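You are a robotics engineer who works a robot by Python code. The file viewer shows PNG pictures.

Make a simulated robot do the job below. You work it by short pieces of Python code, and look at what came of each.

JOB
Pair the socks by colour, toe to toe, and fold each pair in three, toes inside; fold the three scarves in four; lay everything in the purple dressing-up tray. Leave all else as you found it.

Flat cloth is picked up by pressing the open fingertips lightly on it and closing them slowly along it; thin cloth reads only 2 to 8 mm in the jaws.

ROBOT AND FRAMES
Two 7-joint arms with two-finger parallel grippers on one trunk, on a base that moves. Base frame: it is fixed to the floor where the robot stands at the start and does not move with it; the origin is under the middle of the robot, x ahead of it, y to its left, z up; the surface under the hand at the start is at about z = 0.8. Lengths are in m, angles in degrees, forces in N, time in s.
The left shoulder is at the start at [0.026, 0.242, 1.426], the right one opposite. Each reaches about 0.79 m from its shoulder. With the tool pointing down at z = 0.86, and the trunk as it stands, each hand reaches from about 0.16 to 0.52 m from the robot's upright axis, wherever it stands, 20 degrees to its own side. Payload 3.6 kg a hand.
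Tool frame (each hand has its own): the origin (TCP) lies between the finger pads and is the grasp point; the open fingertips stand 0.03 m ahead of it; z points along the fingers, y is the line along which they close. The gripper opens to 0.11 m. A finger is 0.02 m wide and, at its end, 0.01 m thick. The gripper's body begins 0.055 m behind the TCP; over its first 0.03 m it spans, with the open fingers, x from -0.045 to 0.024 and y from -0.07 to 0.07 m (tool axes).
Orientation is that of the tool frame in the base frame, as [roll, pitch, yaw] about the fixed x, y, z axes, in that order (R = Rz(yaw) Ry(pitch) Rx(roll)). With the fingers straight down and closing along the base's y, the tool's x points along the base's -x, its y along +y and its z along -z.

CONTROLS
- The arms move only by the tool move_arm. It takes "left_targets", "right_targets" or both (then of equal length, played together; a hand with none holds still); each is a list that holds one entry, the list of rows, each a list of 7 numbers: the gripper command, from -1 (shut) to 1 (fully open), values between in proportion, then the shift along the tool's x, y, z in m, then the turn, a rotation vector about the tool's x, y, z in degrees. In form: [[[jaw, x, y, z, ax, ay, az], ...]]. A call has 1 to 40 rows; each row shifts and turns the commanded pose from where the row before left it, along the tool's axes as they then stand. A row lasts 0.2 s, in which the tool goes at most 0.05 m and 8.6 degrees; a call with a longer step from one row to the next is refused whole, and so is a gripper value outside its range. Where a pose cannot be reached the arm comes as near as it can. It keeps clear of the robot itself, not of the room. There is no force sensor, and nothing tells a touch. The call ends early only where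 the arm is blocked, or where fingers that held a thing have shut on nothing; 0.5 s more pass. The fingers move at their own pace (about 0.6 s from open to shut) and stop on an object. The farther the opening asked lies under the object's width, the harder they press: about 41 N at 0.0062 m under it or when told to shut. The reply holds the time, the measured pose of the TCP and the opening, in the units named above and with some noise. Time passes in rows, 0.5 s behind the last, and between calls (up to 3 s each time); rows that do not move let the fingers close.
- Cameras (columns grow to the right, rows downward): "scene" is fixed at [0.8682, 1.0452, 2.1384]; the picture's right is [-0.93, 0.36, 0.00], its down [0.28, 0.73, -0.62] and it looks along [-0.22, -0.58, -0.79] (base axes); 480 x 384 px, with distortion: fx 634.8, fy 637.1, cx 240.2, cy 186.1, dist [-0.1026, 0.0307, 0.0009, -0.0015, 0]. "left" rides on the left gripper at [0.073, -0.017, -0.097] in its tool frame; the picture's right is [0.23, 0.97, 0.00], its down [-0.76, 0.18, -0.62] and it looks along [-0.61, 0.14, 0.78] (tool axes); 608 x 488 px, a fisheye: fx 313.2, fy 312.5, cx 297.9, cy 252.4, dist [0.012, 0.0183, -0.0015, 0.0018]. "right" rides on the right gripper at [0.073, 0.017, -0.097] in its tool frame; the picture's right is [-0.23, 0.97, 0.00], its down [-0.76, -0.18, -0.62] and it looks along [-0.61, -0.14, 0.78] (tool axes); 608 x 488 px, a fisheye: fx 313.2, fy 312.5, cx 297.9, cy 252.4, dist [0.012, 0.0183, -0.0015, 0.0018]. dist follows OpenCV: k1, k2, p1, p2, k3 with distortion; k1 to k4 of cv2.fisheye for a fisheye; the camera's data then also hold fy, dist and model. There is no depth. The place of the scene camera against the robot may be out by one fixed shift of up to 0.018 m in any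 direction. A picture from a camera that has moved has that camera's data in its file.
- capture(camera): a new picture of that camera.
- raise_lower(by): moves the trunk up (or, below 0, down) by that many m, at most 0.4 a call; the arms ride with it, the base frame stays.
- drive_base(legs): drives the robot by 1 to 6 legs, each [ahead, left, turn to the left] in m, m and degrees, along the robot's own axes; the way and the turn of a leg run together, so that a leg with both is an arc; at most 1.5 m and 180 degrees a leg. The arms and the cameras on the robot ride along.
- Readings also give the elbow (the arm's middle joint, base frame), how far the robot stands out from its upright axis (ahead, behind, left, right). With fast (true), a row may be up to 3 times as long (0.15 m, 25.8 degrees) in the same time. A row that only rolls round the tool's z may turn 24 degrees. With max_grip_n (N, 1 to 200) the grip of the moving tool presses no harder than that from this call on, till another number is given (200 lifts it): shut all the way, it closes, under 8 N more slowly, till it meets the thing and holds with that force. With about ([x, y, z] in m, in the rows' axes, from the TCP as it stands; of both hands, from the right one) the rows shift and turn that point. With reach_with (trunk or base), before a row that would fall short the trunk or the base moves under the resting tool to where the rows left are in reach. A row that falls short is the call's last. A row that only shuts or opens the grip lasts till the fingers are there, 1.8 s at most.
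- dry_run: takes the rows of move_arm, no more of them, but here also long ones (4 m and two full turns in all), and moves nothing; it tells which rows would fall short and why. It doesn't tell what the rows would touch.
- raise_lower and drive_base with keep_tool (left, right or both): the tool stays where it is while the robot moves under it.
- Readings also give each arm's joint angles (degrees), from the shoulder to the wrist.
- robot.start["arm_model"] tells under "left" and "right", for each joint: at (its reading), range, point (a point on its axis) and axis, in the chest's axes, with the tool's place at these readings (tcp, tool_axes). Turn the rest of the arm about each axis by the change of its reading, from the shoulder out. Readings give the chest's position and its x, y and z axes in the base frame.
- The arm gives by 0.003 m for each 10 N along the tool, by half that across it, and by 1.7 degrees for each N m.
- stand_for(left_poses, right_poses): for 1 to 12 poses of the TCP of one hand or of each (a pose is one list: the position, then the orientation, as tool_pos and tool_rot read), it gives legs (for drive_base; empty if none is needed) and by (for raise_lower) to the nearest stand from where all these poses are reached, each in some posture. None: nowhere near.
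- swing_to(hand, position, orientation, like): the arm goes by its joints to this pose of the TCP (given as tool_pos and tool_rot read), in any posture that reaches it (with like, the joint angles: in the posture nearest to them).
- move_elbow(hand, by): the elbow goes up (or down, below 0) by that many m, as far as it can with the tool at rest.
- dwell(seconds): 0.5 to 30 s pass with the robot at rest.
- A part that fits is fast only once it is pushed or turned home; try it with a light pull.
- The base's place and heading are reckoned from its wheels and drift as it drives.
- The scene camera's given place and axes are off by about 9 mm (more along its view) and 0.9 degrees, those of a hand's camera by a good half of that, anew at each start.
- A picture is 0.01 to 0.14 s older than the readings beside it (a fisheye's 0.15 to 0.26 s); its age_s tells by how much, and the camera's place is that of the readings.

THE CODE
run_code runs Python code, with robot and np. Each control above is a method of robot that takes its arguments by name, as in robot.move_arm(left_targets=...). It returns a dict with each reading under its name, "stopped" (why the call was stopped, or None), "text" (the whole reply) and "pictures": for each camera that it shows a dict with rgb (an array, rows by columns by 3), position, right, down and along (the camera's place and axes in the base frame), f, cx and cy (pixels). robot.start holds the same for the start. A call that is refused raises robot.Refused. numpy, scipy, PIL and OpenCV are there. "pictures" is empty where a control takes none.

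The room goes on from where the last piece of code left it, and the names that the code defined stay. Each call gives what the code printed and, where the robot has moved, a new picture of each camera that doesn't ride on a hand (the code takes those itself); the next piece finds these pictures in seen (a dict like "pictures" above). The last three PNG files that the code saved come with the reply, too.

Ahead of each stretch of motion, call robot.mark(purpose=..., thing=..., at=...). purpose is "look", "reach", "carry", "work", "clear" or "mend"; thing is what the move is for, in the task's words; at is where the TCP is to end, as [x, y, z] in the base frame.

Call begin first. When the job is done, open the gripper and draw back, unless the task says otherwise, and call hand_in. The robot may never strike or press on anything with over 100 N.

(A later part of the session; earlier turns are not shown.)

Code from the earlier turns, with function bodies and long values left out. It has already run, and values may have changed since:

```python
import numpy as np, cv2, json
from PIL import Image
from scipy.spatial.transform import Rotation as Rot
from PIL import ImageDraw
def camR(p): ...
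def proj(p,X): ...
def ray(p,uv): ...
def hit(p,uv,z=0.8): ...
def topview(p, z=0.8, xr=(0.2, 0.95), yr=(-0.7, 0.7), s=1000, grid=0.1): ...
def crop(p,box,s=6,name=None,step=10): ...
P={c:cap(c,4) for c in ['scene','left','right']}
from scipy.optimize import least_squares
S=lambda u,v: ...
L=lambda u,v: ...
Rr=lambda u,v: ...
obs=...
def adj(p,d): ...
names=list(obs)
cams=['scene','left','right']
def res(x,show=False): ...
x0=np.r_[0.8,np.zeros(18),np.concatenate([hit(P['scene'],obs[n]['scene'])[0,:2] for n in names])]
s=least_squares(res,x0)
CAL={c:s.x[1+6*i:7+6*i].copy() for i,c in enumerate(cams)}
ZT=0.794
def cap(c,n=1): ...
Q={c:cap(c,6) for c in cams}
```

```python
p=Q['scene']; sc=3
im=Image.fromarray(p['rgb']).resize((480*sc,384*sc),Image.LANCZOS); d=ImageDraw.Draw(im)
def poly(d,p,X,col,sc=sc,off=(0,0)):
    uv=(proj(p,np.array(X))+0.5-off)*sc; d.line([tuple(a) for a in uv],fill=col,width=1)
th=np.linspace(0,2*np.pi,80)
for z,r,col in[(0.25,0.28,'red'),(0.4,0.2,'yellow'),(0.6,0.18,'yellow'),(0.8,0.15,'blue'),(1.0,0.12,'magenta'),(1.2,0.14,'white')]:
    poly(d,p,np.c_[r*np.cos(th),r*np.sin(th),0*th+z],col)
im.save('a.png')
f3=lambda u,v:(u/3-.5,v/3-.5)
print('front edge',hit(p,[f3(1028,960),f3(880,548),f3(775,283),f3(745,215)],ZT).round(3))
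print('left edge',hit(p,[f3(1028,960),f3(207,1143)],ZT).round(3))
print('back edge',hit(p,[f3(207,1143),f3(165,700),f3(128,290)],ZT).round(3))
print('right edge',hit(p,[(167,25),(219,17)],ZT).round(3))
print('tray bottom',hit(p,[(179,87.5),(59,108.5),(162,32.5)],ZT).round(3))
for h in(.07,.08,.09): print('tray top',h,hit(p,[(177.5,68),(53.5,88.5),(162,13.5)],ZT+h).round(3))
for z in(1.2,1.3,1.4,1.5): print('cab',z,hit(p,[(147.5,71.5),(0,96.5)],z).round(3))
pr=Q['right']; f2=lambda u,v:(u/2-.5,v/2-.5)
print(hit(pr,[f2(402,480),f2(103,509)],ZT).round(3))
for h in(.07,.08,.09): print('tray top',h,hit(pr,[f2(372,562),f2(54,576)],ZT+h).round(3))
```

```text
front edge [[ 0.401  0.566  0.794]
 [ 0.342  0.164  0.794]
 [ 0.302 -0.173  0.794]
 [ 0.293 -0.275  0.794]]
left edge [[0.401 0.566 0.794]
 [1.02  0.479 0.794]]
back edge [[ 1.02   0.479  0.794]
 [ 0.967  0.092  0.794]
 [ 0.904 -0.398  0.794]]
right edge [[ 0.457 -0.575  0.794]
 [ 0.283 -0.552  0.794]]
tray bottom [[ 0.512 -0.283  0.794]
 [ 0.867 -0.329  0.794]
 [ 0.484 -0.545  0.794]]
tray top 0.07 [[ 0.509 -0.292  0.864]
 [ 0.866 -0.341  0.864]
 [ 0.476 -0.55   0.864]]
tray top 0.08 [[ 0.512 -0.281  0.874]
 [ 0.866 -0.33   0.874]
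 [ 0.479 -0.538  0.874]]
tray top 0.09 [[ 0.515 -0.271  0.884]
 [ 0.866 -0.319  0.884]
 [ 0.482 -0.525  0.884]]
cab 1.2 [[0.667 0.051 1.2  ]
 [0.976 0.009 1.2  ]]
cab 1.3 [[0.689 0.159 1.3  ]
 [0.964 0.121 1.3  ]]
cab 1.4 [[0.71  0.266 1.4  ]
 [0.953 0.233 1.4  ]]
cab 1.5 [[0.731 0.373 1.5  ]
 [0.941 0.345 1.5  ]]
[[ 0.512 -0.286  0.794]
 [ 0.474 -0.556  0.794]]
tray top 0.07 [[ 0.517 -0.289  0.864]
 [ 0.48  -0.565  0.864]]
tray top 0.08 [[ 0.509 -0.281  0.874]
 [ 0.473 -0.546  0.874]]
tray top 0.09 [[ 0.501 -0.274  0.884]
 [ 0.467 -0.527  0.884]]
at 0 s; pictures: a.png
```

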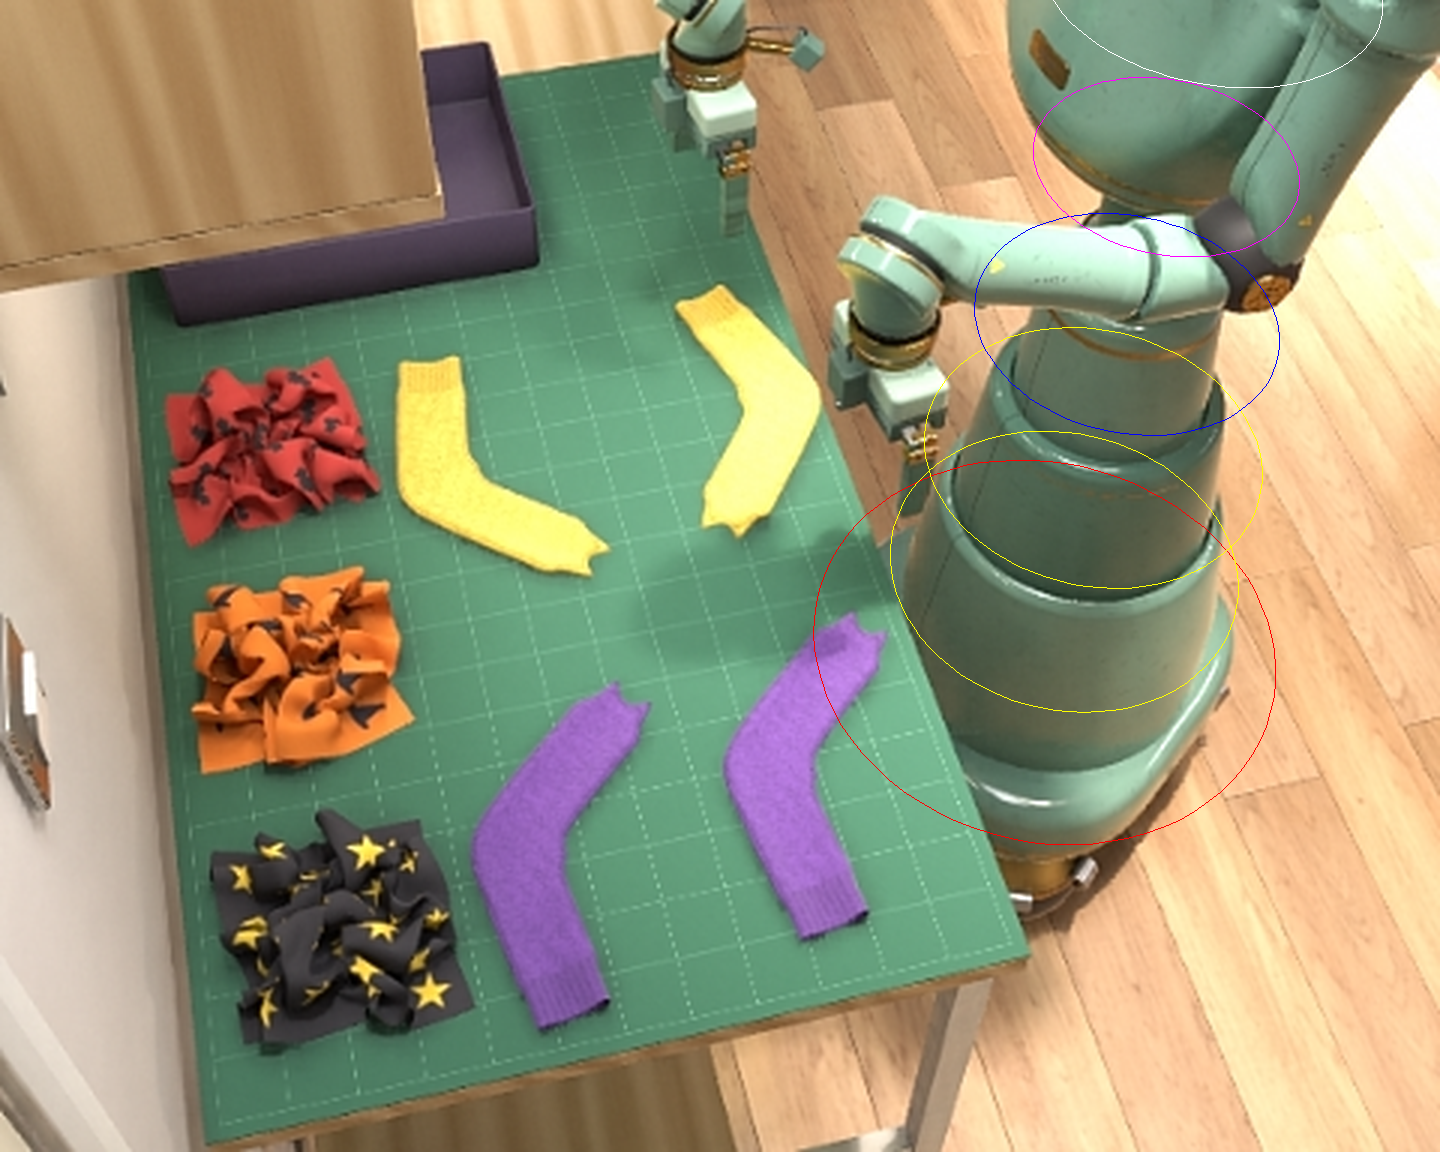

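```python
st=robot.start
def RPY(r): return Rot.from_euler('xyz',r,degrees=True).as_matrix()
ims=[]
for h in('left','right'):
    Rt=RPY(st[h+'_tool_rot']); pt=np.array(st[h+'_tool_pos'])
    for sgn in(-1,1):
        c=proj(P[h],pt+Rt@np.array([0,sgn*0.055,0.02])); box=(int(c[0]-45),int(c[1]-45),int(c[0]+45),int(c[1]+45))
        im=crop(P[h],box,7); d=ImageDraw.Draw(im)
        for pp,col in((P[h],'red'),(Q[h],'yellow')):
            X=[[.01,.055,0],[.01,.055,.03],[-.01,.055,.03],[-.01,.055,0]]; X2=[[.01,.055,.03],[.01,.065,.03],[.01,.065,0]]
            for XX in(X,X2): poly(d,pp,pt+(np.array(XX)*[1,sgn,1])@Rt.T,col,7,np.array(box[:2]))
        ims.append(np.array(im)); print(h,sgn,box)
Image.fromarray(np.vstack([np.hstack(ims[:2]),np.hstack(ims[2:])])).save('a.png')
print(hit(Q['left'],[f2(1045,612),f2(1216,410),f2(785,215)],0.0).round(3))
print(hit(Q['scene'],[f3(1010,920),f3(1085,895)],0.0).round(3))
```

```text
left -1 (129, 155, 219, 245)
left 1 (362, 201, 452, 291)
right -1 (142, 197, 232, 287)
right 1 (372, 152, 462, 242)
[[1.246 1.892 0.   ]
 [0.418 1.981 0.   ]
 [0.429 0.543 0.   ]]
[[0.121 0.22  0.   ]
 [0.018 0.225 0.   ]]
at 0 s; pictures: a.png
```

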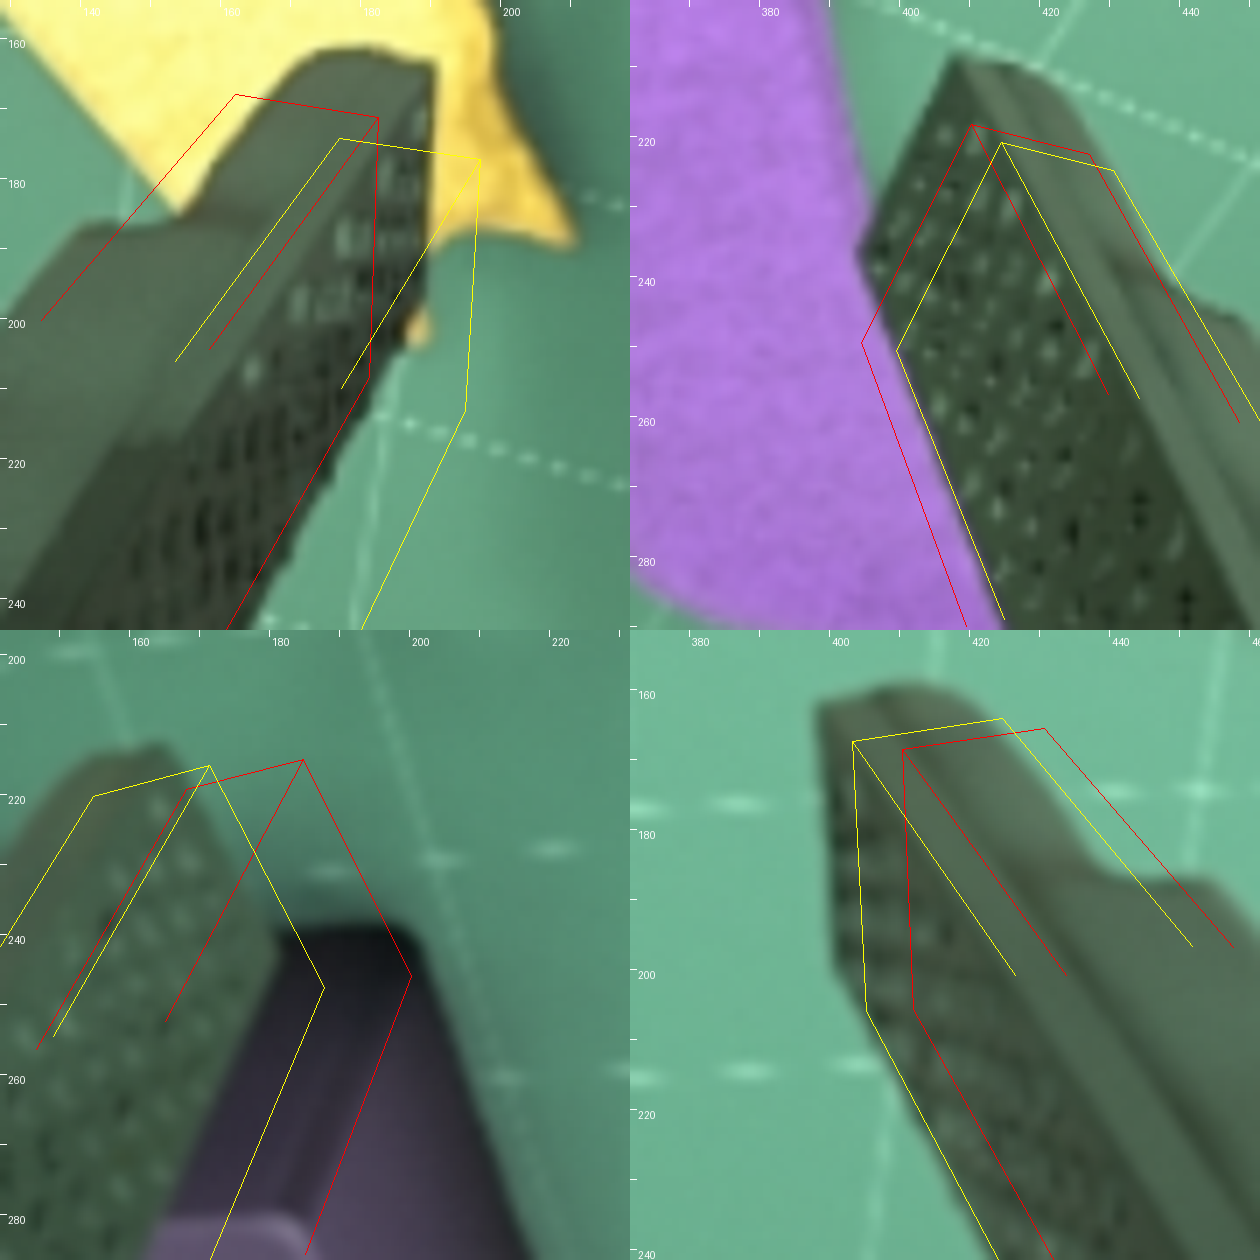

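```python
from scipy import ndimage as ndi
def gridpts(p,thr=None):
    im=p['rgb'].astype(float); hsv=cv2.cvtColor(p['rgb'],cv2.COLOR_RGB2HSV)
    m=(hsv[...,0]>60)&(hsv[...,0]<88)&(hsv[...,1]>45)&(hsv[...,2]>70)
    m=ndi.binary_erosion(ndi.binary_closing(m,iterations=1),iterations=4)
    g=np.log(im.sum(2)+10); sg=1.0
    gxx=ndi.gaussian_filter(g,sg,order=(0,2)); gyy=ndi.gaussian_filter(g,sg,order=(2,0)); gxy=ndi.gaussian_filter(g,sg,order=(1,1))
    gx=ndi.gaussian_filter(g,sg,order=(0,1)); gy=ndi.gaussian_filter(g,sg,order=(1,0))
    lam=(gxx+gyy)/2-np.sqrt(((gxx-gyy)/2)**2+gxy**2); ang=0.5*np.arctan2(2*gxy,gxx-gyy)+np.pi/2
    nx,ny=np.cos(ang),np.sin(ang); t=-(gx*nx+gy*ny)/np.minimum(lam,-1e-9)
    k=m&(-lam>(thr or 0.009))&(np.abs(t*nx)<=.5)&(np.abs(t*ny)<=.5)
    v,u=np.nonzero(k); return np.c_[u+(t*nx)[k],v+(t*ny)[k]],np.c_[nx[k],ny[k]]
TH=np.radians(-7.4); O=np.array([0.323,0.0])
def toT(X,TH=TH):
    X=np.array(X,float); c,s_=np.cos(TH),np.sin(TH); d=X[...,:2]-O; Y=X.copy(); Y[...,0]=d[...,0]*c+d[...,1]*s_; Y[...,1]=-d[...,0]*s_+d[...,1]*c; return Y
import matplotlib
```

```text
Traceback (most recent call last):
  File "code8", line 17, in <module>
    import matplotlib
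ModuleNotFoundError: No module named 'matplotlib'
at 0 s; pictures: none, as the robot has not moved
```

```python
im=Image.new('RGB',(1300,800)); d=ImageDraw.Draw(im); G={}
for c,col in zip(cams,['white','red','cyan']):
    uv,n=gridpts(Q[c]); T=toT(hit(Q[c],uv,0.793)); G[c]=(uv,n)
    for a,b,_ in T: d.point(((0.65-b)*1000,(0.7-a)*1000),fill=col)
    ok=(T[:,0]>0)&(T[:,0]<.63)&(abs(T[:,1])<.57); T=T[ok]
    ss=np.arange(0.04,0.06,0.00005)
    for k in(0,1):
        F=np.exp(2j*np.pi*T[:,k][None]/ss[:,None]).mean(1); i=abs(F).argmax(); print(c,len(T),k,ss[i].round(5),abs(F[i]).round(2),(np.angle(F[i])/2/np.pi*ss[i]).round(4))
im.save('a.png')
```

```text
scene 4451 0 0.05015 0.48 0.0131
scene 4451 1 0.04975 0.4 0.0045
left 4405 0 0.04965 0.57 0.0128
left 4405 1 0.05005 0.3 0.003
right 6883 0 0.0503 0.41 0.0096
right 6883 1 0.0503 0.34 0.0005
at 0 s; pictures: a.png
```

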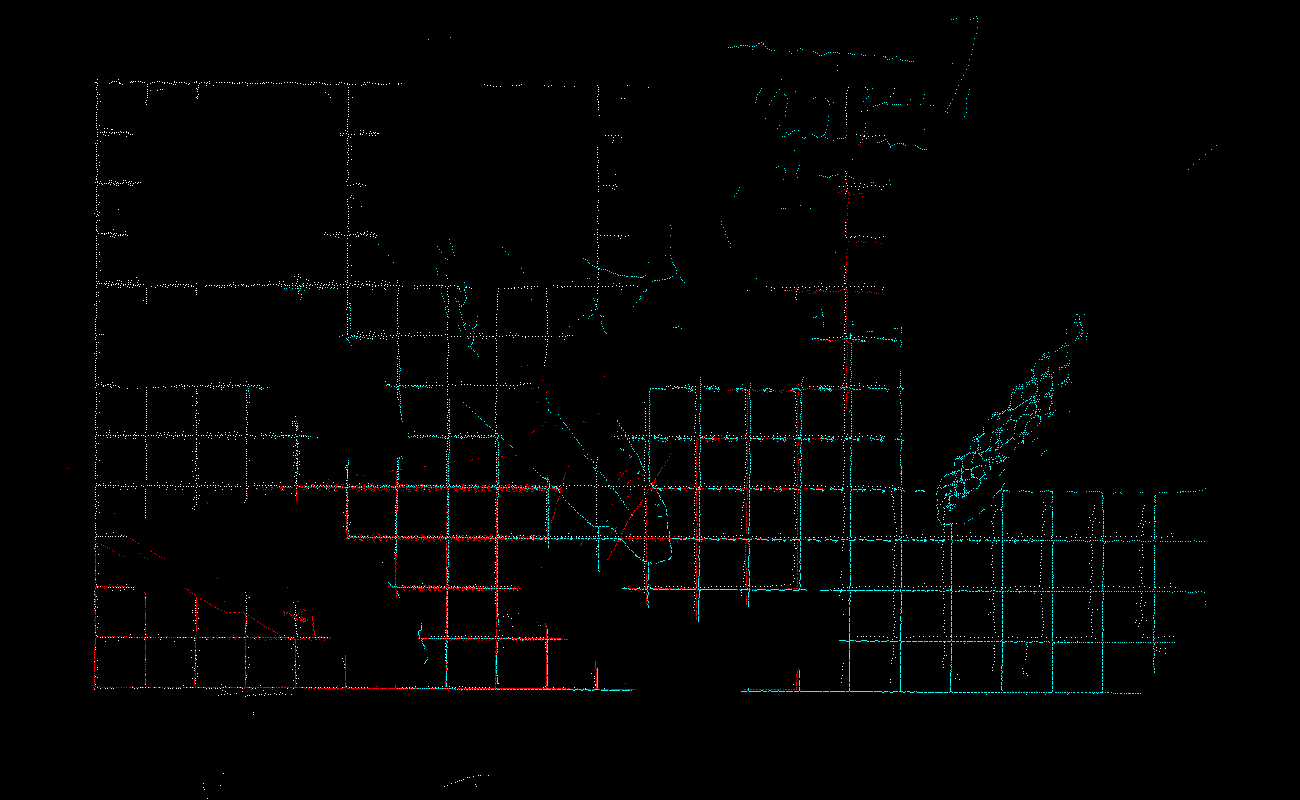

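```python
TIP={'left':[(190.6,163.5),(189.6,198.1),(407.6,207.9),(393.9,236.9)],'right':[(165.1,212.9),(181.9,243.4),(397.8,161.9),(400.9,200.8)]}
TIP3=np.array([[.01,-.055,.03],[-.01,-.055,.03],[.01,.055,.03],[-.01,.055,.03]])
def rigid(p,Rm,t,c=np.zeros(3)):
    q=dict(p); q['position']=Rm@(np.array(p['position'])-c)+c+t
    for k in('right','down','along'): q[k]=Rm@np.array(p[k])
    return q
TP={h:(np.array(st[h+'_tool_pos']),RPY(st[h+'_tool_rot'])) for h in('left','right')}
sel={}
for c in cams:
    uv,n=G[c]; T=toT(hit(Q[c],uv,0.793)); T2=toT(hit(Q[c],uv+0.5*n,0.793)); dT=(T2-T)[:,:2]
    ok=(T[:,0]>0.0)&(T[:,0]<.63)&(abs(T[:,1])<.57)
    ea=(T[:,0]-.012+.025)%.05-.025; eb=(T[:,1]-.003+.025)%.05-.025
    T3=toT(hit(Q[c],uv+0.5*n[:,::-1]*[1,-1],0.793)); tg=(T3-T)[:,:2]; tg/=np.linalg.norm(tg,axis=1,keepdims=True)
    ax=np.where(abs(tg[:,1])>abs(tg[:,0]),0,1); ok&=abs(tg).max(1)>0.93
    e=np.where(ax==0,ea,eb); ok&=abs(e)<0.011
    idx=np.round(np.where(ax==0,(T[:,0]-.012)/.05,(T[:,1]-.003)/.05))
    sel[c]=(uv[ok],ax[ok],idx[ok],np.linalg.norm(dT[ok],axis=1)*2)
def build(x):
    Qs={'scene':adj(P['scene'],x[6:12])}; Qh={}
    for i,h in enumerate(('left','right')):
        Qh[h]=adj(P[h],x[12+12*i:18+12*i]); e=x[18+12*i:24+12*i]
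        Qs[h]=rigid(Qh[h],Rot.from_rotvec(e[3:]).as_matrix(),e[:3],TP[h][0])
    return Qs,Qh
def res2(x,show=False):
    z,th_,a0,b0,sa,sb=x[:6]; Qs,Qh=build(x); r=[]
    for c in cams:
        uv,ax,idx,w=sel[c]; T=toT(hit(Qs[c],uv,z),th_)
        e=np.where(ax==0,T[:,0]-a0-idx*sa,T[:,1]-b0-idx*sb)/w
        if show: print(c,'px',np.median(abs(e)))
        r.append(np.sign(e)*np.sqrt(np.log1p((e/0.5)**2))*0.4)
    for h in('left','right'):
        e=(proj(Qh[h],TP[h][0]+(TIP3+[0,0,x[36]]+np.sign(TIP3)*[x[37],x[38],0])@TP[h][1].T)-TIP[h]); r.append(e.ravel()/0.6)
        if show: print(h,e.round(1).tolist())
    r+=[x[6:9]/.009,x[9:12]/np.radians(.8),[(sa-.05)/.0002,(sb-.05)/.0002,(z-.8)/.02,x[36]/.001,x[37]/.0005,x[38]/.0005]]
    for i in(0,1): r+=[x[12+12*i:15+12*i]/.004,x[15+12*i:18+12*i]/np.radians(.45),x[18+12*i:21+12*i]/.0025,x[21+12*i:24+12*i]/np.radians(.3)]
    return np.concatenate(r)
x0=np.r_[0.793,TH,.012,.003,.05,.05,CAL['scene'],CAL['left'],np.zeros(6),CAL['right'],np.zeros(6),0,0,0]
s2=least_squares(res2,x0,x_scale=0.01); x=s2.x; res2(x,True)
sd=np.sqrt(np.diag(np.linalg.inv(s2.jac.T@s2.jac)))
print(x[:6],np.degrees(x[1]),sd[:6],x[36:])
for k,nm in enumerate(['scene','Lcam','Ltool','Rcam','Rtool']): print(nm,x[6+6*k:9+6*k].round(4),np.degrees(x[9+6*k:12+6*k]).round(2))
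```

```text
scene px 0.16198031867559026
left px 0.12487769610734226
right px 0.1796302396278843
left [[0.4, -0.1], [-0.4, 0.2], [0.2, -0.3], [-0.1, 0.2]]
right [[0.3, -0.3], [-0.2, 0.2], [0.3, 0.4], [-0.3, -0.4]]
[ 0.79893264 -0.13426331  0.01347394  0.00620443  0.04995424  0.04983053] -7.692720884653717 [0.00232388 0.00353257 0.00184982 0.00177309 0.0001256  0.00012532] [ 0.00012133 -0.00028198  0.00013356]
scene [-0.0008  0.0208  0.0021] [ 0.84 -1.11 -0.14]
Lcam [-0.0017  0.006  -0.0071] [ 0.04 -0.02 -0.41]
Ltool [-0.0013 -0.0034 -0.0006] [ 0.12  0.14 -0.13]
Rcam [0.0076 0.0006 0.0061] [ 0.16 -0.15 -0.09]
Rtool [0.0009 0.0024 0.0018] [-0.04 -0.06  0.13]
at 0 s; pictures: none, as the robot has not moved
```

```python
ZT=0.799; TH=float(x[1]); GA0,GB0,GSA,GSB=x[2:6]
CAL={'scene':x[6:12].copy(),'left':x[12:18].copy(),'right':x[24:30].copy()}
Rz=lambda deg:Rot.from_euler('z',deg,degrees=True).as_matrix()
# table frame: a (away from robot), b (left), z above the mat.  T = BR@base + Bt  (BR,Bt are re-fitted after drives)
BR0=Rz(-np.degrees(TH)); Bt0=-BR0@np.array([0.323,0,ZT]); BR=BR0.copy(); Bt=Bt0.copy()
OFF={'left':BR0@x[18:21],'right':BR0@x[30:33]}
RD=dict(robot.start)
def tool(h,rd=None):
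    rd=rd or RD; return BR@np.array(rd[h+'_tool_pos'])+Bt+OFF[h],BR@RPY(rd[h+'_tool_rot'])
def tip(h,rd=None):
    p,R=tool(h,rd); return p+0.03*R[:,2]
def cap(c,n=3):
    ps=[robot.capture(camera=c)['pictures'][c] for _ in range(n)]
    p=dict(ps[-1]); p['rgb']=np.mean([q['rgb'].astype(float) for q in ps],0).round().astype(np.uint8)
    for k in('position','right','down','along'): p[k]=np.mean([q[k] for q in ps],0)
    q=adj(p,CAL[c]); q['name']=c
    return rigid(q,BR0,Bt0) if c=='scene' else rigid(q,BR,Bt+OFF[c])
def tv(p,ar=(-0.05,0.68),br=(-0.62,0.62),s=1100,z=0.0,grid=0.05,name=None):
    im=topview(p,z,ar,br,s,grid)
    if name: im.save(name)
    return im
def fitgrid(p,c0,lim=(0.02,0.008,0.004),prior=(0.02,1.0),verbose=True):
    """rigid correction (about point c0) that puts the camera's grid lines on the mat's grid"""
    uv,n=gridpts(p); x=np.zeros(6)
    mk=lambda x:rigid(p,Rot.from_rotvec(x[3:]).as_matrix(),x[:3],c0)
    v=ray(p,uv); k=v[:,2]<-0.3; uv,n=uv[k],n[k]
    for it,l in enumerate(lim):
        q=mk(x); T=hit(q,uv,0); dT=(hit(q,uv+0.5*n,0)-T)[:,:2]; tg=(hit(q,uv+0.5*n[:,::-1]*[1,-1],0)-T)[:,:2]; tg/=np.linalg.norm(tg,axis=1,keepdims=True)
        ax=np.where(abs(tg[:,1])>abs(tg[:,0]),0,1)
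        ok=(T[:,0]>0)&(T[:,0]<.63)&(abs(T[:,1])<.57)&(abs(tg).max(1)>0.95)
        g0=np.where(ax==0,GA0,GB0); gs=np.where(ax==0,GSA,GSB); val=T[np.arange(len(T)),ax]
        tgt=g0+np.round((val-g0)/gs)*gs; ok&=abs(val-tgt)<l
        U,A,Tg=uv[ok],ax[ok],tgt[ok]; w=np.linalg.norm(dT[ok],axis=1)*2; V=ray(p,U); sc_=[3,1,0.5][min(it,2)]
        def r(x):
            Rm=Rot.from_rotvec(x[3:]).as_matrix(); o=Rm@(p['position']-c0)+c0+x[:3]; W=V@Rm.T; X=o+W*(-o[2]/W[:,2])[:,None]
            e=(X[np.arange(len(X)),A]-Tg)/w
            return np.r_[np.sign(e)*np.sqrt(np.log1p((e/sc_)**2))*0.5,x[:3]/[prior[0],prior[0],0.004],x[3:]/np.radians([.4,.4,prior[1]])]
        so=least_squares(r,x,x_scale=0.01); x=so.x
    sd=np.sqrt(np.diag(np.linalg.inv(so.jac.T@so.jac)))
    if verbose: print(p.get('name'),'grid n',np.bincount(A,minlength=2),'dt mm',(x[:3]*1e3).round(1),'+-',(sd[:3]*1e3).round(1),'rot',np.degrees(x[3:]).round(2),'inl',(abs(so.fun[:-6])<0.42).mean().round(2))
    return mk(x),x
def look(h,upd=True,**k):
    p=cap(h); q,x=fitgrid(p,tip(h),**k)
    if upd: OFF[h]=OFF[h]+x[:3]
    return q
S0=cap('scene',8); tv(S0,name='a.png')
QL=look('left',False); QR=look('right',False)
tv(S0,(0,0.45),(0.18,0.6),2500,0.003,name='b.png')
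print(tip('left'),tip('right'))
```

```text
left grid n [1644 1428] dt mm [-0.1  0.   0.1] +- [0.1 0.1 0.1] rot [ 0.11  0.15 -0.13] inl 0.96
right grid n [2499 2405] dt mm [ 0.1 -0.   0.1] +- [0.1 0.1 0.1] rot [-0.03 -0.06  0.13] inl 0.92
[0.0204961  0.19023148 0.15875452] [ 0.08508148 -0.12289152  0.1849941 ]
at 0 s; pictures: a.png, b.png
```

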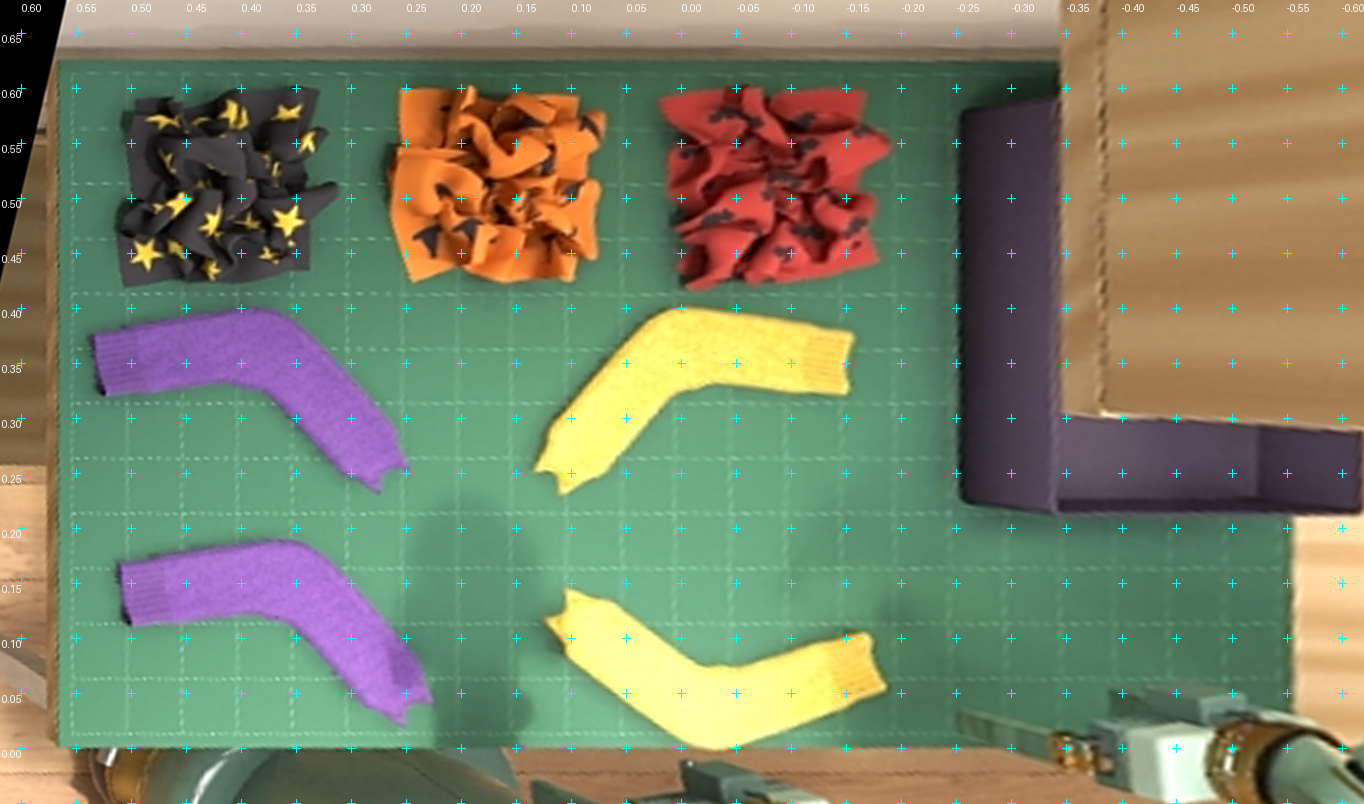

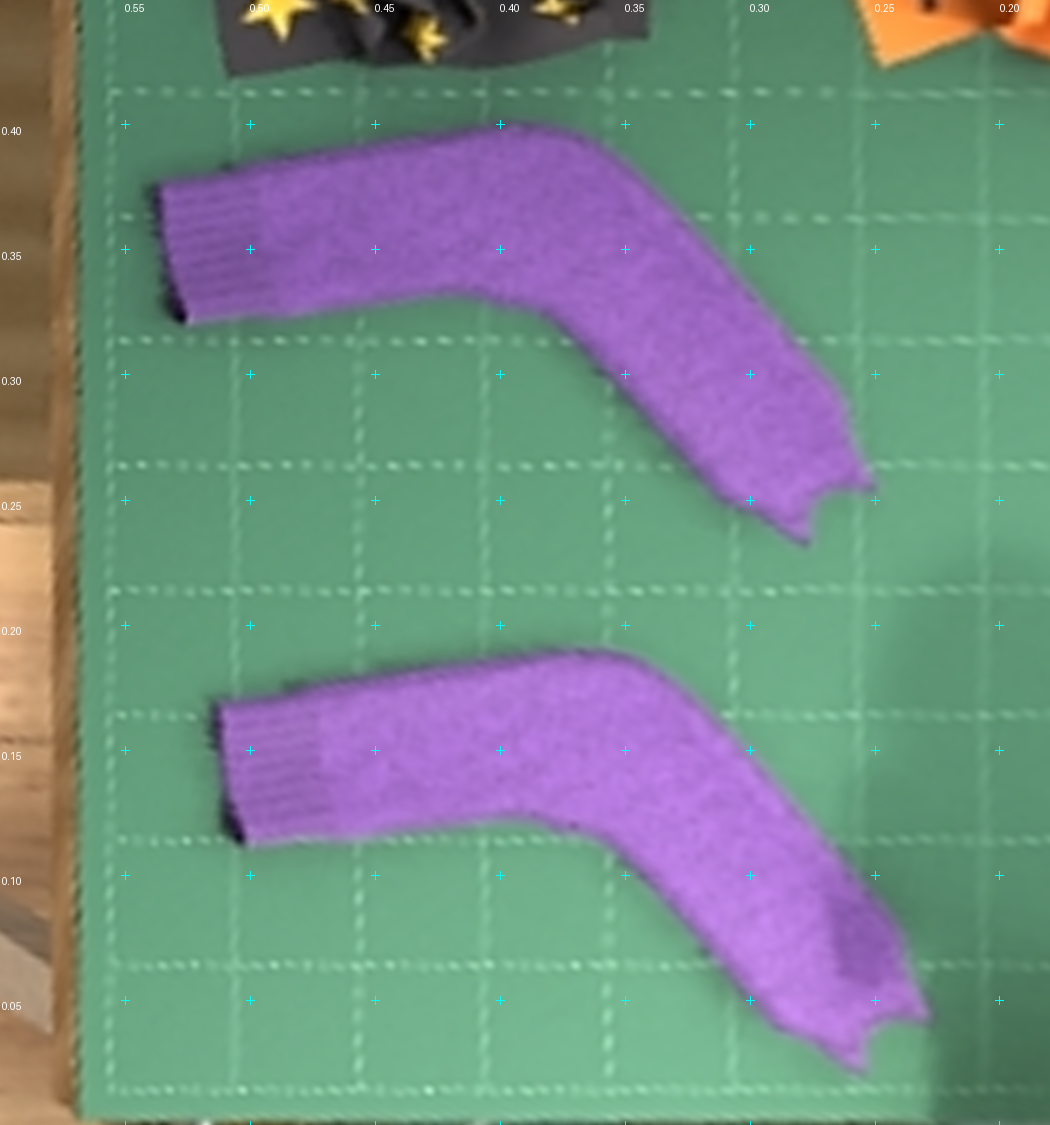

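```python
from scipy.interpolate import CubicHermiteSpline, PchipInterpolator
R0=np.diag([-1.,1,-1])
def ori(psi=0,pitch=0,roll=0,lean=None):
    """psi: yaw (0: closing along b, camera toward robot). pitch>0: fingers point the way the hand faces. roll>0: fingers point to tool +y. lean=(deg, heading): fingers point toward heading"""
    R=Rz(psi)@R0@Rot.from_euler('y',-pitch,degrees=True).as_matrix()@Rot.from_euler('x',-roll,degrees=True).as_matrix()
    if lean:
        hd=np.radians(lean[1]); R=Rot.from_rotvec(np.radians(lean[0])*np.array([np.sin(hd),-np.cos(hd),0])).as_matrix()@R
    return R
def W(p,R,g): return (np.array(p,float),R,float(g))
CMD={h:(np.array(RD[h+'_tool_pos']),RPY(RD[h+'_tool_rot'])) for h in('left','right')}; GAP={'left':.11,'right':.11}
def cur(h):
    p,R=CMD[h]; R=BR@R; return W(BR@p+Bt+OFF[h]+0.03*R[:,2],R,GAP[h])
def sync(hs=('left','right')):
    for h in hs: CMD[h]=(np.array(RD[h+'_tool_pos']),RPY(RD[h+'_tool_rot']))
def sample(wps,v=0.16,w=32,gv=0.09,dts=None):
    hs=list(wps); n=len(wps[hs[0]]); A={h:[cur(h)]+list(wps[h]) for h in hs}
    if dts is None:
        dts=[]; vs=np.broadcast_to(v,(n,))
        for i in range(n):
            t=0.1
            for h in hs:
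                a,b=A[h][i],A[h][i+1]; dt=max(np.linalg.norm(b[0]-a[0]),np.linalg.norm(b[0]-.03*b[1][:,2]-a[0]+.03*a[1][:,2]))
                t=max(t,dt/vs[i],np.degrees(Rot.from_matrix(a[1].T@b[1]).magnitude())/w,abs(b[2]-a[2])/gv)
            dts.append(t)
        dts=np.array(dts); dts[0]+=0.15; dts[-1]+=0.2
    ts=np.r_[0,np.cumsum(dts)]; N=int(np.ceil(ts[-1]/0.2-1e-6))
    while True:
        tt=np.linspace(0,ts[-1],N+1); out={}; bad=False
        for h in hs:
            Pp=np.array([a[0] for a in A[h]]); Rm=A[h][len(A[h])//2][1]
            if n==1: Rm=A[h][0][1]
            rv=np.array([Rot.from_matrix(Rm.T@a[1]).as_rotvec() for a in A[h]]); Y=np.c_[Pp,rv]
            D=PchipInterpolator(ts,Y).derivative()(ts); D[0]*=0.35; D[-1]*=0.2
            Z=CubicHermiteSpline(ts,Y,D)(tt); g=np.interp(tt,ts,[a[2] for a in A[h]])
            out[h]=[W(z[:3],Rm@Rot.from_rotvec(z[3:]).as_matrix(),gg) for z,gg in zip(Z,g)][1:]
            r=np.array(torows(h,out[h])[0])
            if np.linalg.norm(r[:,1:4],axis=1).max()>0.049 or np.linalg.norm(r[:,4:],axis=1).max()>8.45: bad=True
        if not bad: return out
        N+=1
def torows(h,seq):
    p,R=CMD[h]; rows=[]; cs=[]
    for q,Rt,g in seq:
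        p2=BR.T@(q-0.03*Rt[:,2]-OFF[h]-Bt); R2=BR.T@Rt
        rows.append([float(np.clip(g/0.055-1,-1,1))]+(R.T@(p2-p)).tolist()+np.degrees(Rot.from_matrix(R.T@R2).as_rotvec()).tolist()); p,R=p2,R2; cs.append((p,R,g))
    return rows,cs
def upd(r):
    for k,v in r.items():
        if k not in('pictures',): RD[k]=v
def status(hs=('left','right')):
    for h in hs:
        e=BR@np.array(RD[h+'_elbow'])+Bt; p,R=tool(h)
        print(h,'tip',tip(h).round(4),'err mm',((tip(h)-cur(h)[0])*1e3).round(1),'rot',np.degrees(Rot.from_matrix(cur(h)[1].T@R).as_rotvec()).round(1),'gap',RD[h+'_finger_gap'],'elbow',e.round(2),'q',RD[h+'_joint angles'])
def play(seq,dry=False,quiet=False,**kw):
    hs=list(seq); N=len(seq[hs[0]]); parts=int(np.ceil(N/40)); cuts=np.linspace(0,N,parts+1).round().astype(int)
    if dry:
        k=np.unique(np.linspace(0,N-1,min(N,40)).round().astype(int))
        r=robot.dry_run(**{h+'_targets':[torows(h,[seq[h][i] for i in k])[0]] for h in hs}); print(N,'rows:',r['text']); return r
    for i,j in zip(cuts[:-1],cuts[1:]):
        rc={h:torows(h,seq[h][i:j]) for h in hs}
        r=robot.move_arm(**{h+'_targets':[rc[h][0]] for h in hs},**kw); upd(r)
        for h in hs: CMD[h]=rc[h][1][-1][:2]; GAP[h]=rc[h][1][-1][2]
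        far=[h for h in hs if np.linalg.norm(tip(h)-cur(h)[0])>0.012]
        if r['stopped'] or far:
            print('STOPPED',r['stopped'],far); print(r['text']); status(hs); sync(hs); raise RuntimeError('stopped')
    if not quiet: print('t',RD['t'],'rows',N); status(hs)
    return r
def go(left=None,right=None,dry=False,v=0.16,w=32,gv=0.09,dts=None,quiet=False,**kw):
    wps={h:a for h,a in(('left',left),('right',right)) if a is not None}
    return play(sample(wps,v,w,gv,dts),dry,quiet,**kw)
def mark(purpose,thing,p,R=None,h='right'):
    p=np.array(p,float)-(0.03*R[:,2] if R is not None else [0,0,-0.03]); robot.mark(purpose=purpose,thing=thing,at=(BR.T@(p-OFF[h]-Bt)).round(4).tolist())
def base():
    x_,y_,hd=RD['robot x, y, heading']; return (BR@np.array([x_,y_,0])+Bt)[:2],hd+np.degrees(np.arctan2(BR[1,0],BR[0,0]))
# own kinematics
AM=robot.start['arm_model']
def fk(h,q):
    m=AM[h]; R=np.eye(3); t=np.zeros(3); pts=[]
    for i in range(7):
        c=np.array(m['point'][i]); pts.append(R@c+t); Ri=Rot.from_rotvec(np.radians(q[i]-m['at'][i])*np.array(m['axis'][i])).as_matrix()
        t=R@(c-Ri@c)+t; R=R@Ri
    return R@np.array(m['tcp'])+t,R@np.array(m['tool_axes']).T,pts
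def ik(h,p,R,stand,q0=None,mg=4):
    """stand=(a,b,heading,chest z over table)"""
    C=Rz(stand[2])@Rot.from_euler('y',1,degrees=True).as_matrix(); c=np.array([stand[0]+.007,stand[1],stand[3]])
    pc=C.T@(np.array(p)-0.03*R[:,2]-c); Rc=C.T@R; rg=np.array(AM[h]['range']); q0=np.clip(np.array(q0 if q0 is not None else RD[h+'_joint angles'],float),rg[:,0]+mg+.1,rg[:,1]-mg-.1)
    def r(q):
        a,b,_=fk(h,q); return np.r_[(a-pc)*1000,np.degrees(Rot.from_matrix(b.T@Rc).as_rotvec())*3,(q-q0)*0.01]
    so=least_squares(r,q0,bounds=(rg[:,0]+mg,rg[:,1]-mg),max_nfev=60); pts=fk(h,so.x)[2]
    return so.x.round(0),round(float(np.linalg.norm(so.fun[:6])),1),(C@pts[3]+c).round(2)
print(base())
stn=(-0.23,0.30,0,0.477)
for h,L_ in(('left',[((.353,.505,0),ori(8,15)),((.143,.483,0),ori(6,15)),((.11,.33,.02),ori(-24,0,-30)),((.143,.483,0),ori(-84,40)),((.11,.33,.02),ori(-114,-50))]),
            ('right',[((.276,.293,0),ori(-45,0)),((.064,.27,0),ori(-45,0)),((.14,.385,.02),ori(-24,0,-30)),((.064,.27,0),ori(45,40)),((.14,.385,.02),ori(66,-50))])):
    q=None
    for p,R in L_: q,e,el=ik(h,p,R,stn,q); print(h,p,q,e,el)
```

```text
(array([-0.32008249, -0.04555633]), np.float64(7.692720884653719))
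left (0.353, 0.505, 0) [ 40.   3. -17.  51.  33. -88.  46.] 0.0 [0.01 0.55 0.25]
left (0.143, 0.483, 0) [  -1.    6.  -17.  109.   36. -112.   60.] 0.0 [-0.18  0.57  0.17]
left (0.11, 0.33, 0.02) [  12.   -2.  -18.   92.   79. -130.   49.] 0.0 [-0.12  0.52  0.18]
left (0.143, 0.483, 0) [   4.    9.    6.   92.   87. -115.  -48.] 0.0 [-0.16  0.59  0.17]
left (0.11, 0.33, 0.02) [  16.  -19.  -56.   63.   19. -149.   -4.] 0.0 [-0.11  0.42  0.2 ]
right (0.276, 0.293, 0) [  66.   -8. -101.   32. -120.   77. -112.] 0.0 [0.07 0.13 0.34]
right (0.064, 0.27, 0) [  67.   14. -114.  101. -143.   80.  -60.] 0.0 [0.08 0.01 0.34]
right (0.14, 0.385, 0.02) [  57.  -19.  -90.   45. -160.  118. -127.] 41.5 [0.03 0.19 0.32]
right (0.064, 0.27, 0) [  26.   41.  -78.  111. -160.   43. -168.] 48.1 [-0.09 -0.12  0.25]
right (0.14, 0.385, 0.02) [  78.  -19. -127.   65. -112.   87. -168.] 131.3 [0.07 0.18 0.4 ]
at 0 s; pictures: none, as the robot has not moved
```

```python
QS={'left':[[7,-2,-7,101,50,-137,59],[40,20,-60,80,90,-100,90],[70,30,-110,90,130,-75,125]],'right':[[76,30,-112,97,-129,74,-125],[40,20,-60,80,-90,100,-90],[7,0,-7,101,-50,137,-59]]}
def ikm(h,p,R,stand):
    rs=[ik(h,p,R,stand,q) for q in QS[h]]
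    return rs
stn=(-0.23,0.38,0,0.477)
for h,L_ in(('left',[((.353,.505,0),ori(8,15)),((.143,.483,0),ori(6,15)),((.11,.33,.02),ori(-24,0,-30)),((.143,.483,0),ori(-84,40)),((.11,.33,.02),ori(-114,-50))]),
            ('right',[((.276,.293,0),ori(-45,0)),((.064,.27,0),ori(-45,0)),((.14,.385,.02),ori(-24,0,-30)),((.064,.27,0),ori(45,40)),((.14,.385,.02),ori(66,-50))])):
    for p,R in L_:
        print(h,p)
        for r in ikm(h,p,R,stn): print('    ',*r)
print(ori(-24,0,-30)[:,2],ori(0,20)[:,2],ori(lean=(20,0))[:,2],ori(lean=(20,90))[:,2])
for z in (0.1,0.15,0.2,0.25): print(z,hit(S0,[f3(1010,850),f3(1100,840),f3(985,800),f3(882,545)],z-ZT).round(3)[:,:2]-base()[0])
```

```text
left (0.353, 0.505, 0)
     [ 43.  -5. -22.  43.  29. -85.  53.] 0.0 [0.03 0.58 0.27]
     [ 56.   7. -70.  43.  65. -75.  68.] 0.0 [0.06 0.63 0.31]
     [  72.    6. -116.   43.   97.  -56.   71.] 0.0 [0.09 0.63 0.36]
left (0.143, 0.483, 0)
     [   2.   -1.  -26.  103.   29. -113.   68.] 0.0 [-0.17  0.6   0.17]
     [  32.   26.  -69.  103.   56. -104.  106.] 0.0 [-0.04  0.73  0.23]
     [  69.   25. -116.  103.   65.  -78.  126.] 0.0 [0.06 0.73 0.36]
left (0.11, 0.33, 0.02)
     [  12.  -18.  -15.   84.   62. -127.   43.] 0.0 [-0.12  0.52  0.19]
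     [ 34.  12. -61.  84.  87. -91.  56.] 0.0 [-0.02  0.66  0.23]
     [ 61.  16. -99.  84. 101. -58.  54.] 0.0 [0.06 0.68 0.32]
left (0.143, 0.483, 0)
     [   3.    1.   -0.   94.   76. -111.  -45.] 0.0 [-0.16  0.62  0.17]
     [ 19.  36. -46.  94.  89. -66. -39.] 0.0 [-0.1   0.79  0.23]
     [ 47.  45. -88.  94.  98. -37. -41.] 0.0 [-0.03  0.82  0.31]
left (0.11, 0.33, 0.02)
     [  39.  -19.  -90.   59.   74. -152.   26.] 32.8 [-0.03  0.49  0.25]
     [  39.  -19.  -90.   59.   74. -152.   26.] 32.8 [-0.03  0.49  0.25]
     [  39.  -19.  -90.   59.   74. -152.   26.] 32.8 [-0.03  0.49  0.25]
right (0.276, 0.293, 0)
     [  68.    8. -102.   52. -121.   76. -108.] 0.0 [0.08 0.12 0.35]
     [  64.    9.  -92.   52. -132.   82. -112.] 0.0 [0.07 0.12 0.33]
     [  59.    9.  -81.   52. -143.   87. -116.] 0.0 [0.06 0.12 0.31]
right (0.064, 0.27, 0)
     [  60.   31. -106.  110. -152.   85.  -71.] 0.0 [0.03 0.   0.33]
     [  50.   32.  -94.  110. -160.   95.  -81.] 0.0 [ 0.01 -0.    0.29]
     [  50.   32.  -94.  110. -160.   95.  -81.] 0.0 [ 0.01 -0.    0.29]
right (0.14, 0.385, 0.02)
     [  64.  -19. -110.   39. -137.  115. -130.] 0.0 [0.05 0.27 0.34]
     [  64.  -19. -110.   39. -138.  115. -130.] 0.0 [0.05 0.27 0.34]
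     [  64.  -19. -110.   39. -138.  115. -130.] 0.0 [0.05 0.27 0.34]
right (0.064, 0.27, 0)
     [  19.   53.  -72.  115. -160.   36. -168.] 33.4 [-0.13 -0.09  0.28]
     [  19.   53.  -72.  115. -160.   36. -168.] 33.4 [-0.13 -0.09  0.28]
     [-15.  32. -33. 120.  34. -56.  10.] 0.0 [-0.26 -0.01  0.21]
right (0.14, 0.385, 0.02)
     [  84.  -19. -139.   71. -102.   83. -168.] 108.2 [0.08 0.26 0.42]
     [  84.  -19. -139.   71. -102.   83. -168.] 108.2 [0.08 0.26 0.42]
     [ 51. -19. -80.  38. 160. 148. 112.] 48.5 [0.02 0.27 0.3 ]
[-0.20336832 -0.45677273 -0.8660254 ] [ 0.34202014  0.         -0.93969262] [ 0.34202014  0.         -0.93969262] [ 2.09426937e-17  3.42020143e-01 -9.39692621e-01]
0.1 [[ 0.08708249  0.18255633]
 [-0.02491751  0.19655633]
 [ 0.09408249  0.10955633]
 [ 0.10108249 -0.29844367]]
0.15 [[ 0.10208249  0.20655633]
 [-0.00591751  0.22055633]
 [ 0.10908249  0.13555633]
 [ 0.11608249 -0.26244367]]
0.2 [[ 0.11808249  0.23155633]
 [ 0.01208249  0.24455633]
 [ 0.12508249  0.16155633]
 [ 0.13108249 -0.22644367]]
0.25 [[ 0.13408249  0.25555633]
 [ 0.03108249  0.26855633]
 [ 0.14008249  0.18755633]
 [ 0.14708249 -0.18944367]]
at 0 s; pictures: none, as the robot has not moved
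```

```python
QS={'left':[[45,20,-70,80,70,-90,80],[45,20,-70,80,-50,90,-40]],'right':[[65,20,-100,80,-130,80,-115],[45,20,-70,80,0,-90,0]]}
for h,sg in(('left',1),('right',-1)):
    for a,b,z,ps,pi,ro in[(.1,.15,0,0,0,0),(.1,.15,0,45,0,0),(.1,.15,0,90,0,0),(.1,.15,0,-45,0,0),(.1,.15,0,-90,0,0),(.1,.1,0,-90,40,0),(.1,.1,0,-90,-40,0),(.1,0,0,0,0,-30),(.1,0,0,0,0,30),(.38,.08,0,0,25,0),(.15,.15,.35,0,45,0),(.15,.15,.35,0,0,0)]:
        print(h,(a,b,z,ps,pi,ro),*[str(r[0].astype(int))+' '+str(r[1]) for r in ikm(h,(a,sg*b,z),ori(sg*ps,pi,sg*ro),(-.23,0,0,.477))])
```

```text
left (0.1, 0.15, 0, 0, 0, 0) [  39   36  -75  106   77 -101   98] 0.0 [  79   30 -126  106 -134   63 -108] 0.0
left (0.1, 0.15, 0, 45, 0, 0) [  36   35  -71  106   77 -104  142] 0.0 [  70   34 -115  106 -140   73  -71] 0.0
left (0.1, 0.15, 0, 90, 0, 0) [   5   10  -26  106   60 -134  168] 0.0 [  62   36 -105  106 -146   81  -33] 0.0
left (0.1, 0.15, 0, -45, 0, 0) [ 42  37 -79 106  78 -98  54] 0.0 [  78   30 -125  106   81  -65   61] 0.0
left (0.1, 0.15, 0, -90, 0, 0) [ 45  37 -83 106  78 -96   9] 0.0 [  45   37  -83  106 -160   96  131] 0.0
left (0.1, 0.1, 0, -90, 40, 0) [ 21  42 -55  99  91 -61 -42] 0.0 [  25   44  -62   99 -119   56  108] 0.1
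left (0.1, 0.1, 0, -90, -40, 0) [  53    1 -101   73  105 -142   48] 0.0 [  86  -10 -143   96 -126   81 -168] 68.8
left (0.1, 0, 0, 0, 0, -30) [ 30  26 -67  98  72 -72  77] 0.0 [  61   27 -107   98 -128   42 -113] 0.0
left (0.1, 0, 0, 0, 0, 30) [  49  -11  -93   61   94 -134  128] 0.0 [  72  -19 -129   61 -124  100 -123] 0.0
left (0.38, 0.08, 0, 0, 25, 0) [ 57   2 -75  38  55 -61  63] 0.0 [  72   -1 -124   38 -112   44 -133] 0.0
left (0.15, 0.15, 0.35, 0, 45, 0) [  88   38  -76  140  112 -140  147] 29.4 [ 134   32 -122  140   95  -85  136] 29.4
left (0.15, 0.15, 0.35, 0, 0, 0) [ 103   40  -87  114  143 -118  115] 0.0 [ 114   39 -100  114 -105  106 -141] 0.0
right (0.1, 0.15, 0, 0, 0, 0) [  67   35 -110  106 -143   77 -120] 0.0 [  -1  -17   -3  106   30 -131   45] 0.0
right (0.1, 0.15, 0, 45, 0, 0) [  58   37 -100  106 -149   85  -82] 0.0 [  -1  -19   -1  106   27 -130   88] 0.0
right (0.1, 0.15, 0, 90, 0, 0) [  49   37  -88  106 -157   93  -45] 0.0 [  64   36 -107  106   80  -79 -167] 0.0
right (0.1, 0.15, 0, -45, 0, 0) [  75   32 -121  106 -137   68 -157] 0.0 [  27   32  -59  106   75 -113   50] 0.0
right (0.1, 0.15, 0, -90, 0, 0) [  89   20 -143  111 -141   50 -168] 23.5 [  36   35  -71  106   77 -104    7] 0.0
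right (0.1, 0.1, 0, -90, 40, 0) [  81   33 -143   99 -160   -6 -139] 0.0 [ 18  40 -51  99  90 -65 -42] 0.0
right (0.1, 0.1, 0, -90, -40, 0) [  86  -10 -143   96 -126   81 -168] 68.7 [  10  -19  -31   73   12 -146   -4] 0.0
right (0.1, 0, 0, 0, 0, -30) [  52   29  -95   98 -133   51 -122] 0.0 [ 16  17 -47  98  69 -88  71] 0.0
right (0.1, 0, 0, 0, 0, 30) [  68  -17 -123   61 -134  106 -126] 0.0 [  24  -19  -51   61   50 -150  111] 0.0
right (0.38, 0.08, 0, 0, 25, 0) [  65    2 -102   38 -134   53 -140] 0.0 [ 46  -6 -35  38  27 -68  49] 0.0
right (0.15, 0.15, 0.35, 0, 45, 0) [ 104   40  -92  140 -157  120 -121] 29.4 [  21  -19  -25  140   32 -160   67] 44.9
right (0.15, 0.15, 0.35, 0, 0, 0) [ 107   40  -92  114 -113  114 -143] 0.0 [  20  -19  -16  135   38 -160   63] 136.7
at 0 s; pictures: none, as the robot has not moved
```

```python
def drive(ahead,left,turn=0,**k):
    r=robot.drive_base(legs=[[float(ahead),float(left),float(turn)]],**k); old={h:(np.array(RD[h+'_tool_pos']),RPY(RD[h+'_tool_rot'])) for h in CMD}
    upd(r); sync(); print('stopped',r['stopped'],'base',base(),'t',RD['t']); return r
mark('reach','purple socks',(0.15,0.57,0.16),h='left')
r=drive(0.128,0.416,-7.69); print(r['text'])
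S1=cap('scene'); QL=look('left',False); QR=look('right',False)
tv(QL,name='a.png'); tv(QR,name='b.png')
```

```text
stopped None base (array([-0.22143229,  0.38502415]), np.float64(0.29272088465371837)) t 2.7
t: 2.7
left_tool_pos: [0.5437, 0.5498, 0.989]
left_tool_rot: [179.9, 0.4, 173.0]
left_finger_gap: 0.11
left_joint angles: [6.9, -2.5, -7.3, 101.5, 49.8, -136.8, 58.9]
left_elbow: [0.2682, 0.6219, 1.1191]
right_tool_pos: [0.5226, 0.2247, 1.0118]
right_tool_rot: [180.0, -0.2, 172.4]
right_finger_gap: 0.11
right_joint angles: [75.9, 29.5, -112.4, 97.3, -129.3, 74.4, -125.6]
right_elbow: [0.4022, 0.0032, 1.341]
trunk travel left (down, up): [-0.54, 0.223]
robot x, y, heading: [0.1551, 0.4112, -7.4]
stands out: [0.45, 0.28, 0.3, 0.44]
chest position: [0.1595, 0.4074, 1.4261]
chest axes: [[0.9918, -0.1269, -0.017], [0.127, 0.9919, 0.0015], [0.0167, -0.0036, 0.9999]]
left grid n [ 943 1025] dt mm [-0.1 -2.  -0.7] +- [0.2 0.1 0.2] rot [0.05 0.17 0.07] inl 0.97
right grid n [2302 2495] dt mm [ 1.2 -2.1 -0.1] +- [0.1 0.1 0.1] rot [-0.25 -0.05  0.23] inl 0.94
at 3 s; pictures: scene, a.png, b.png
```

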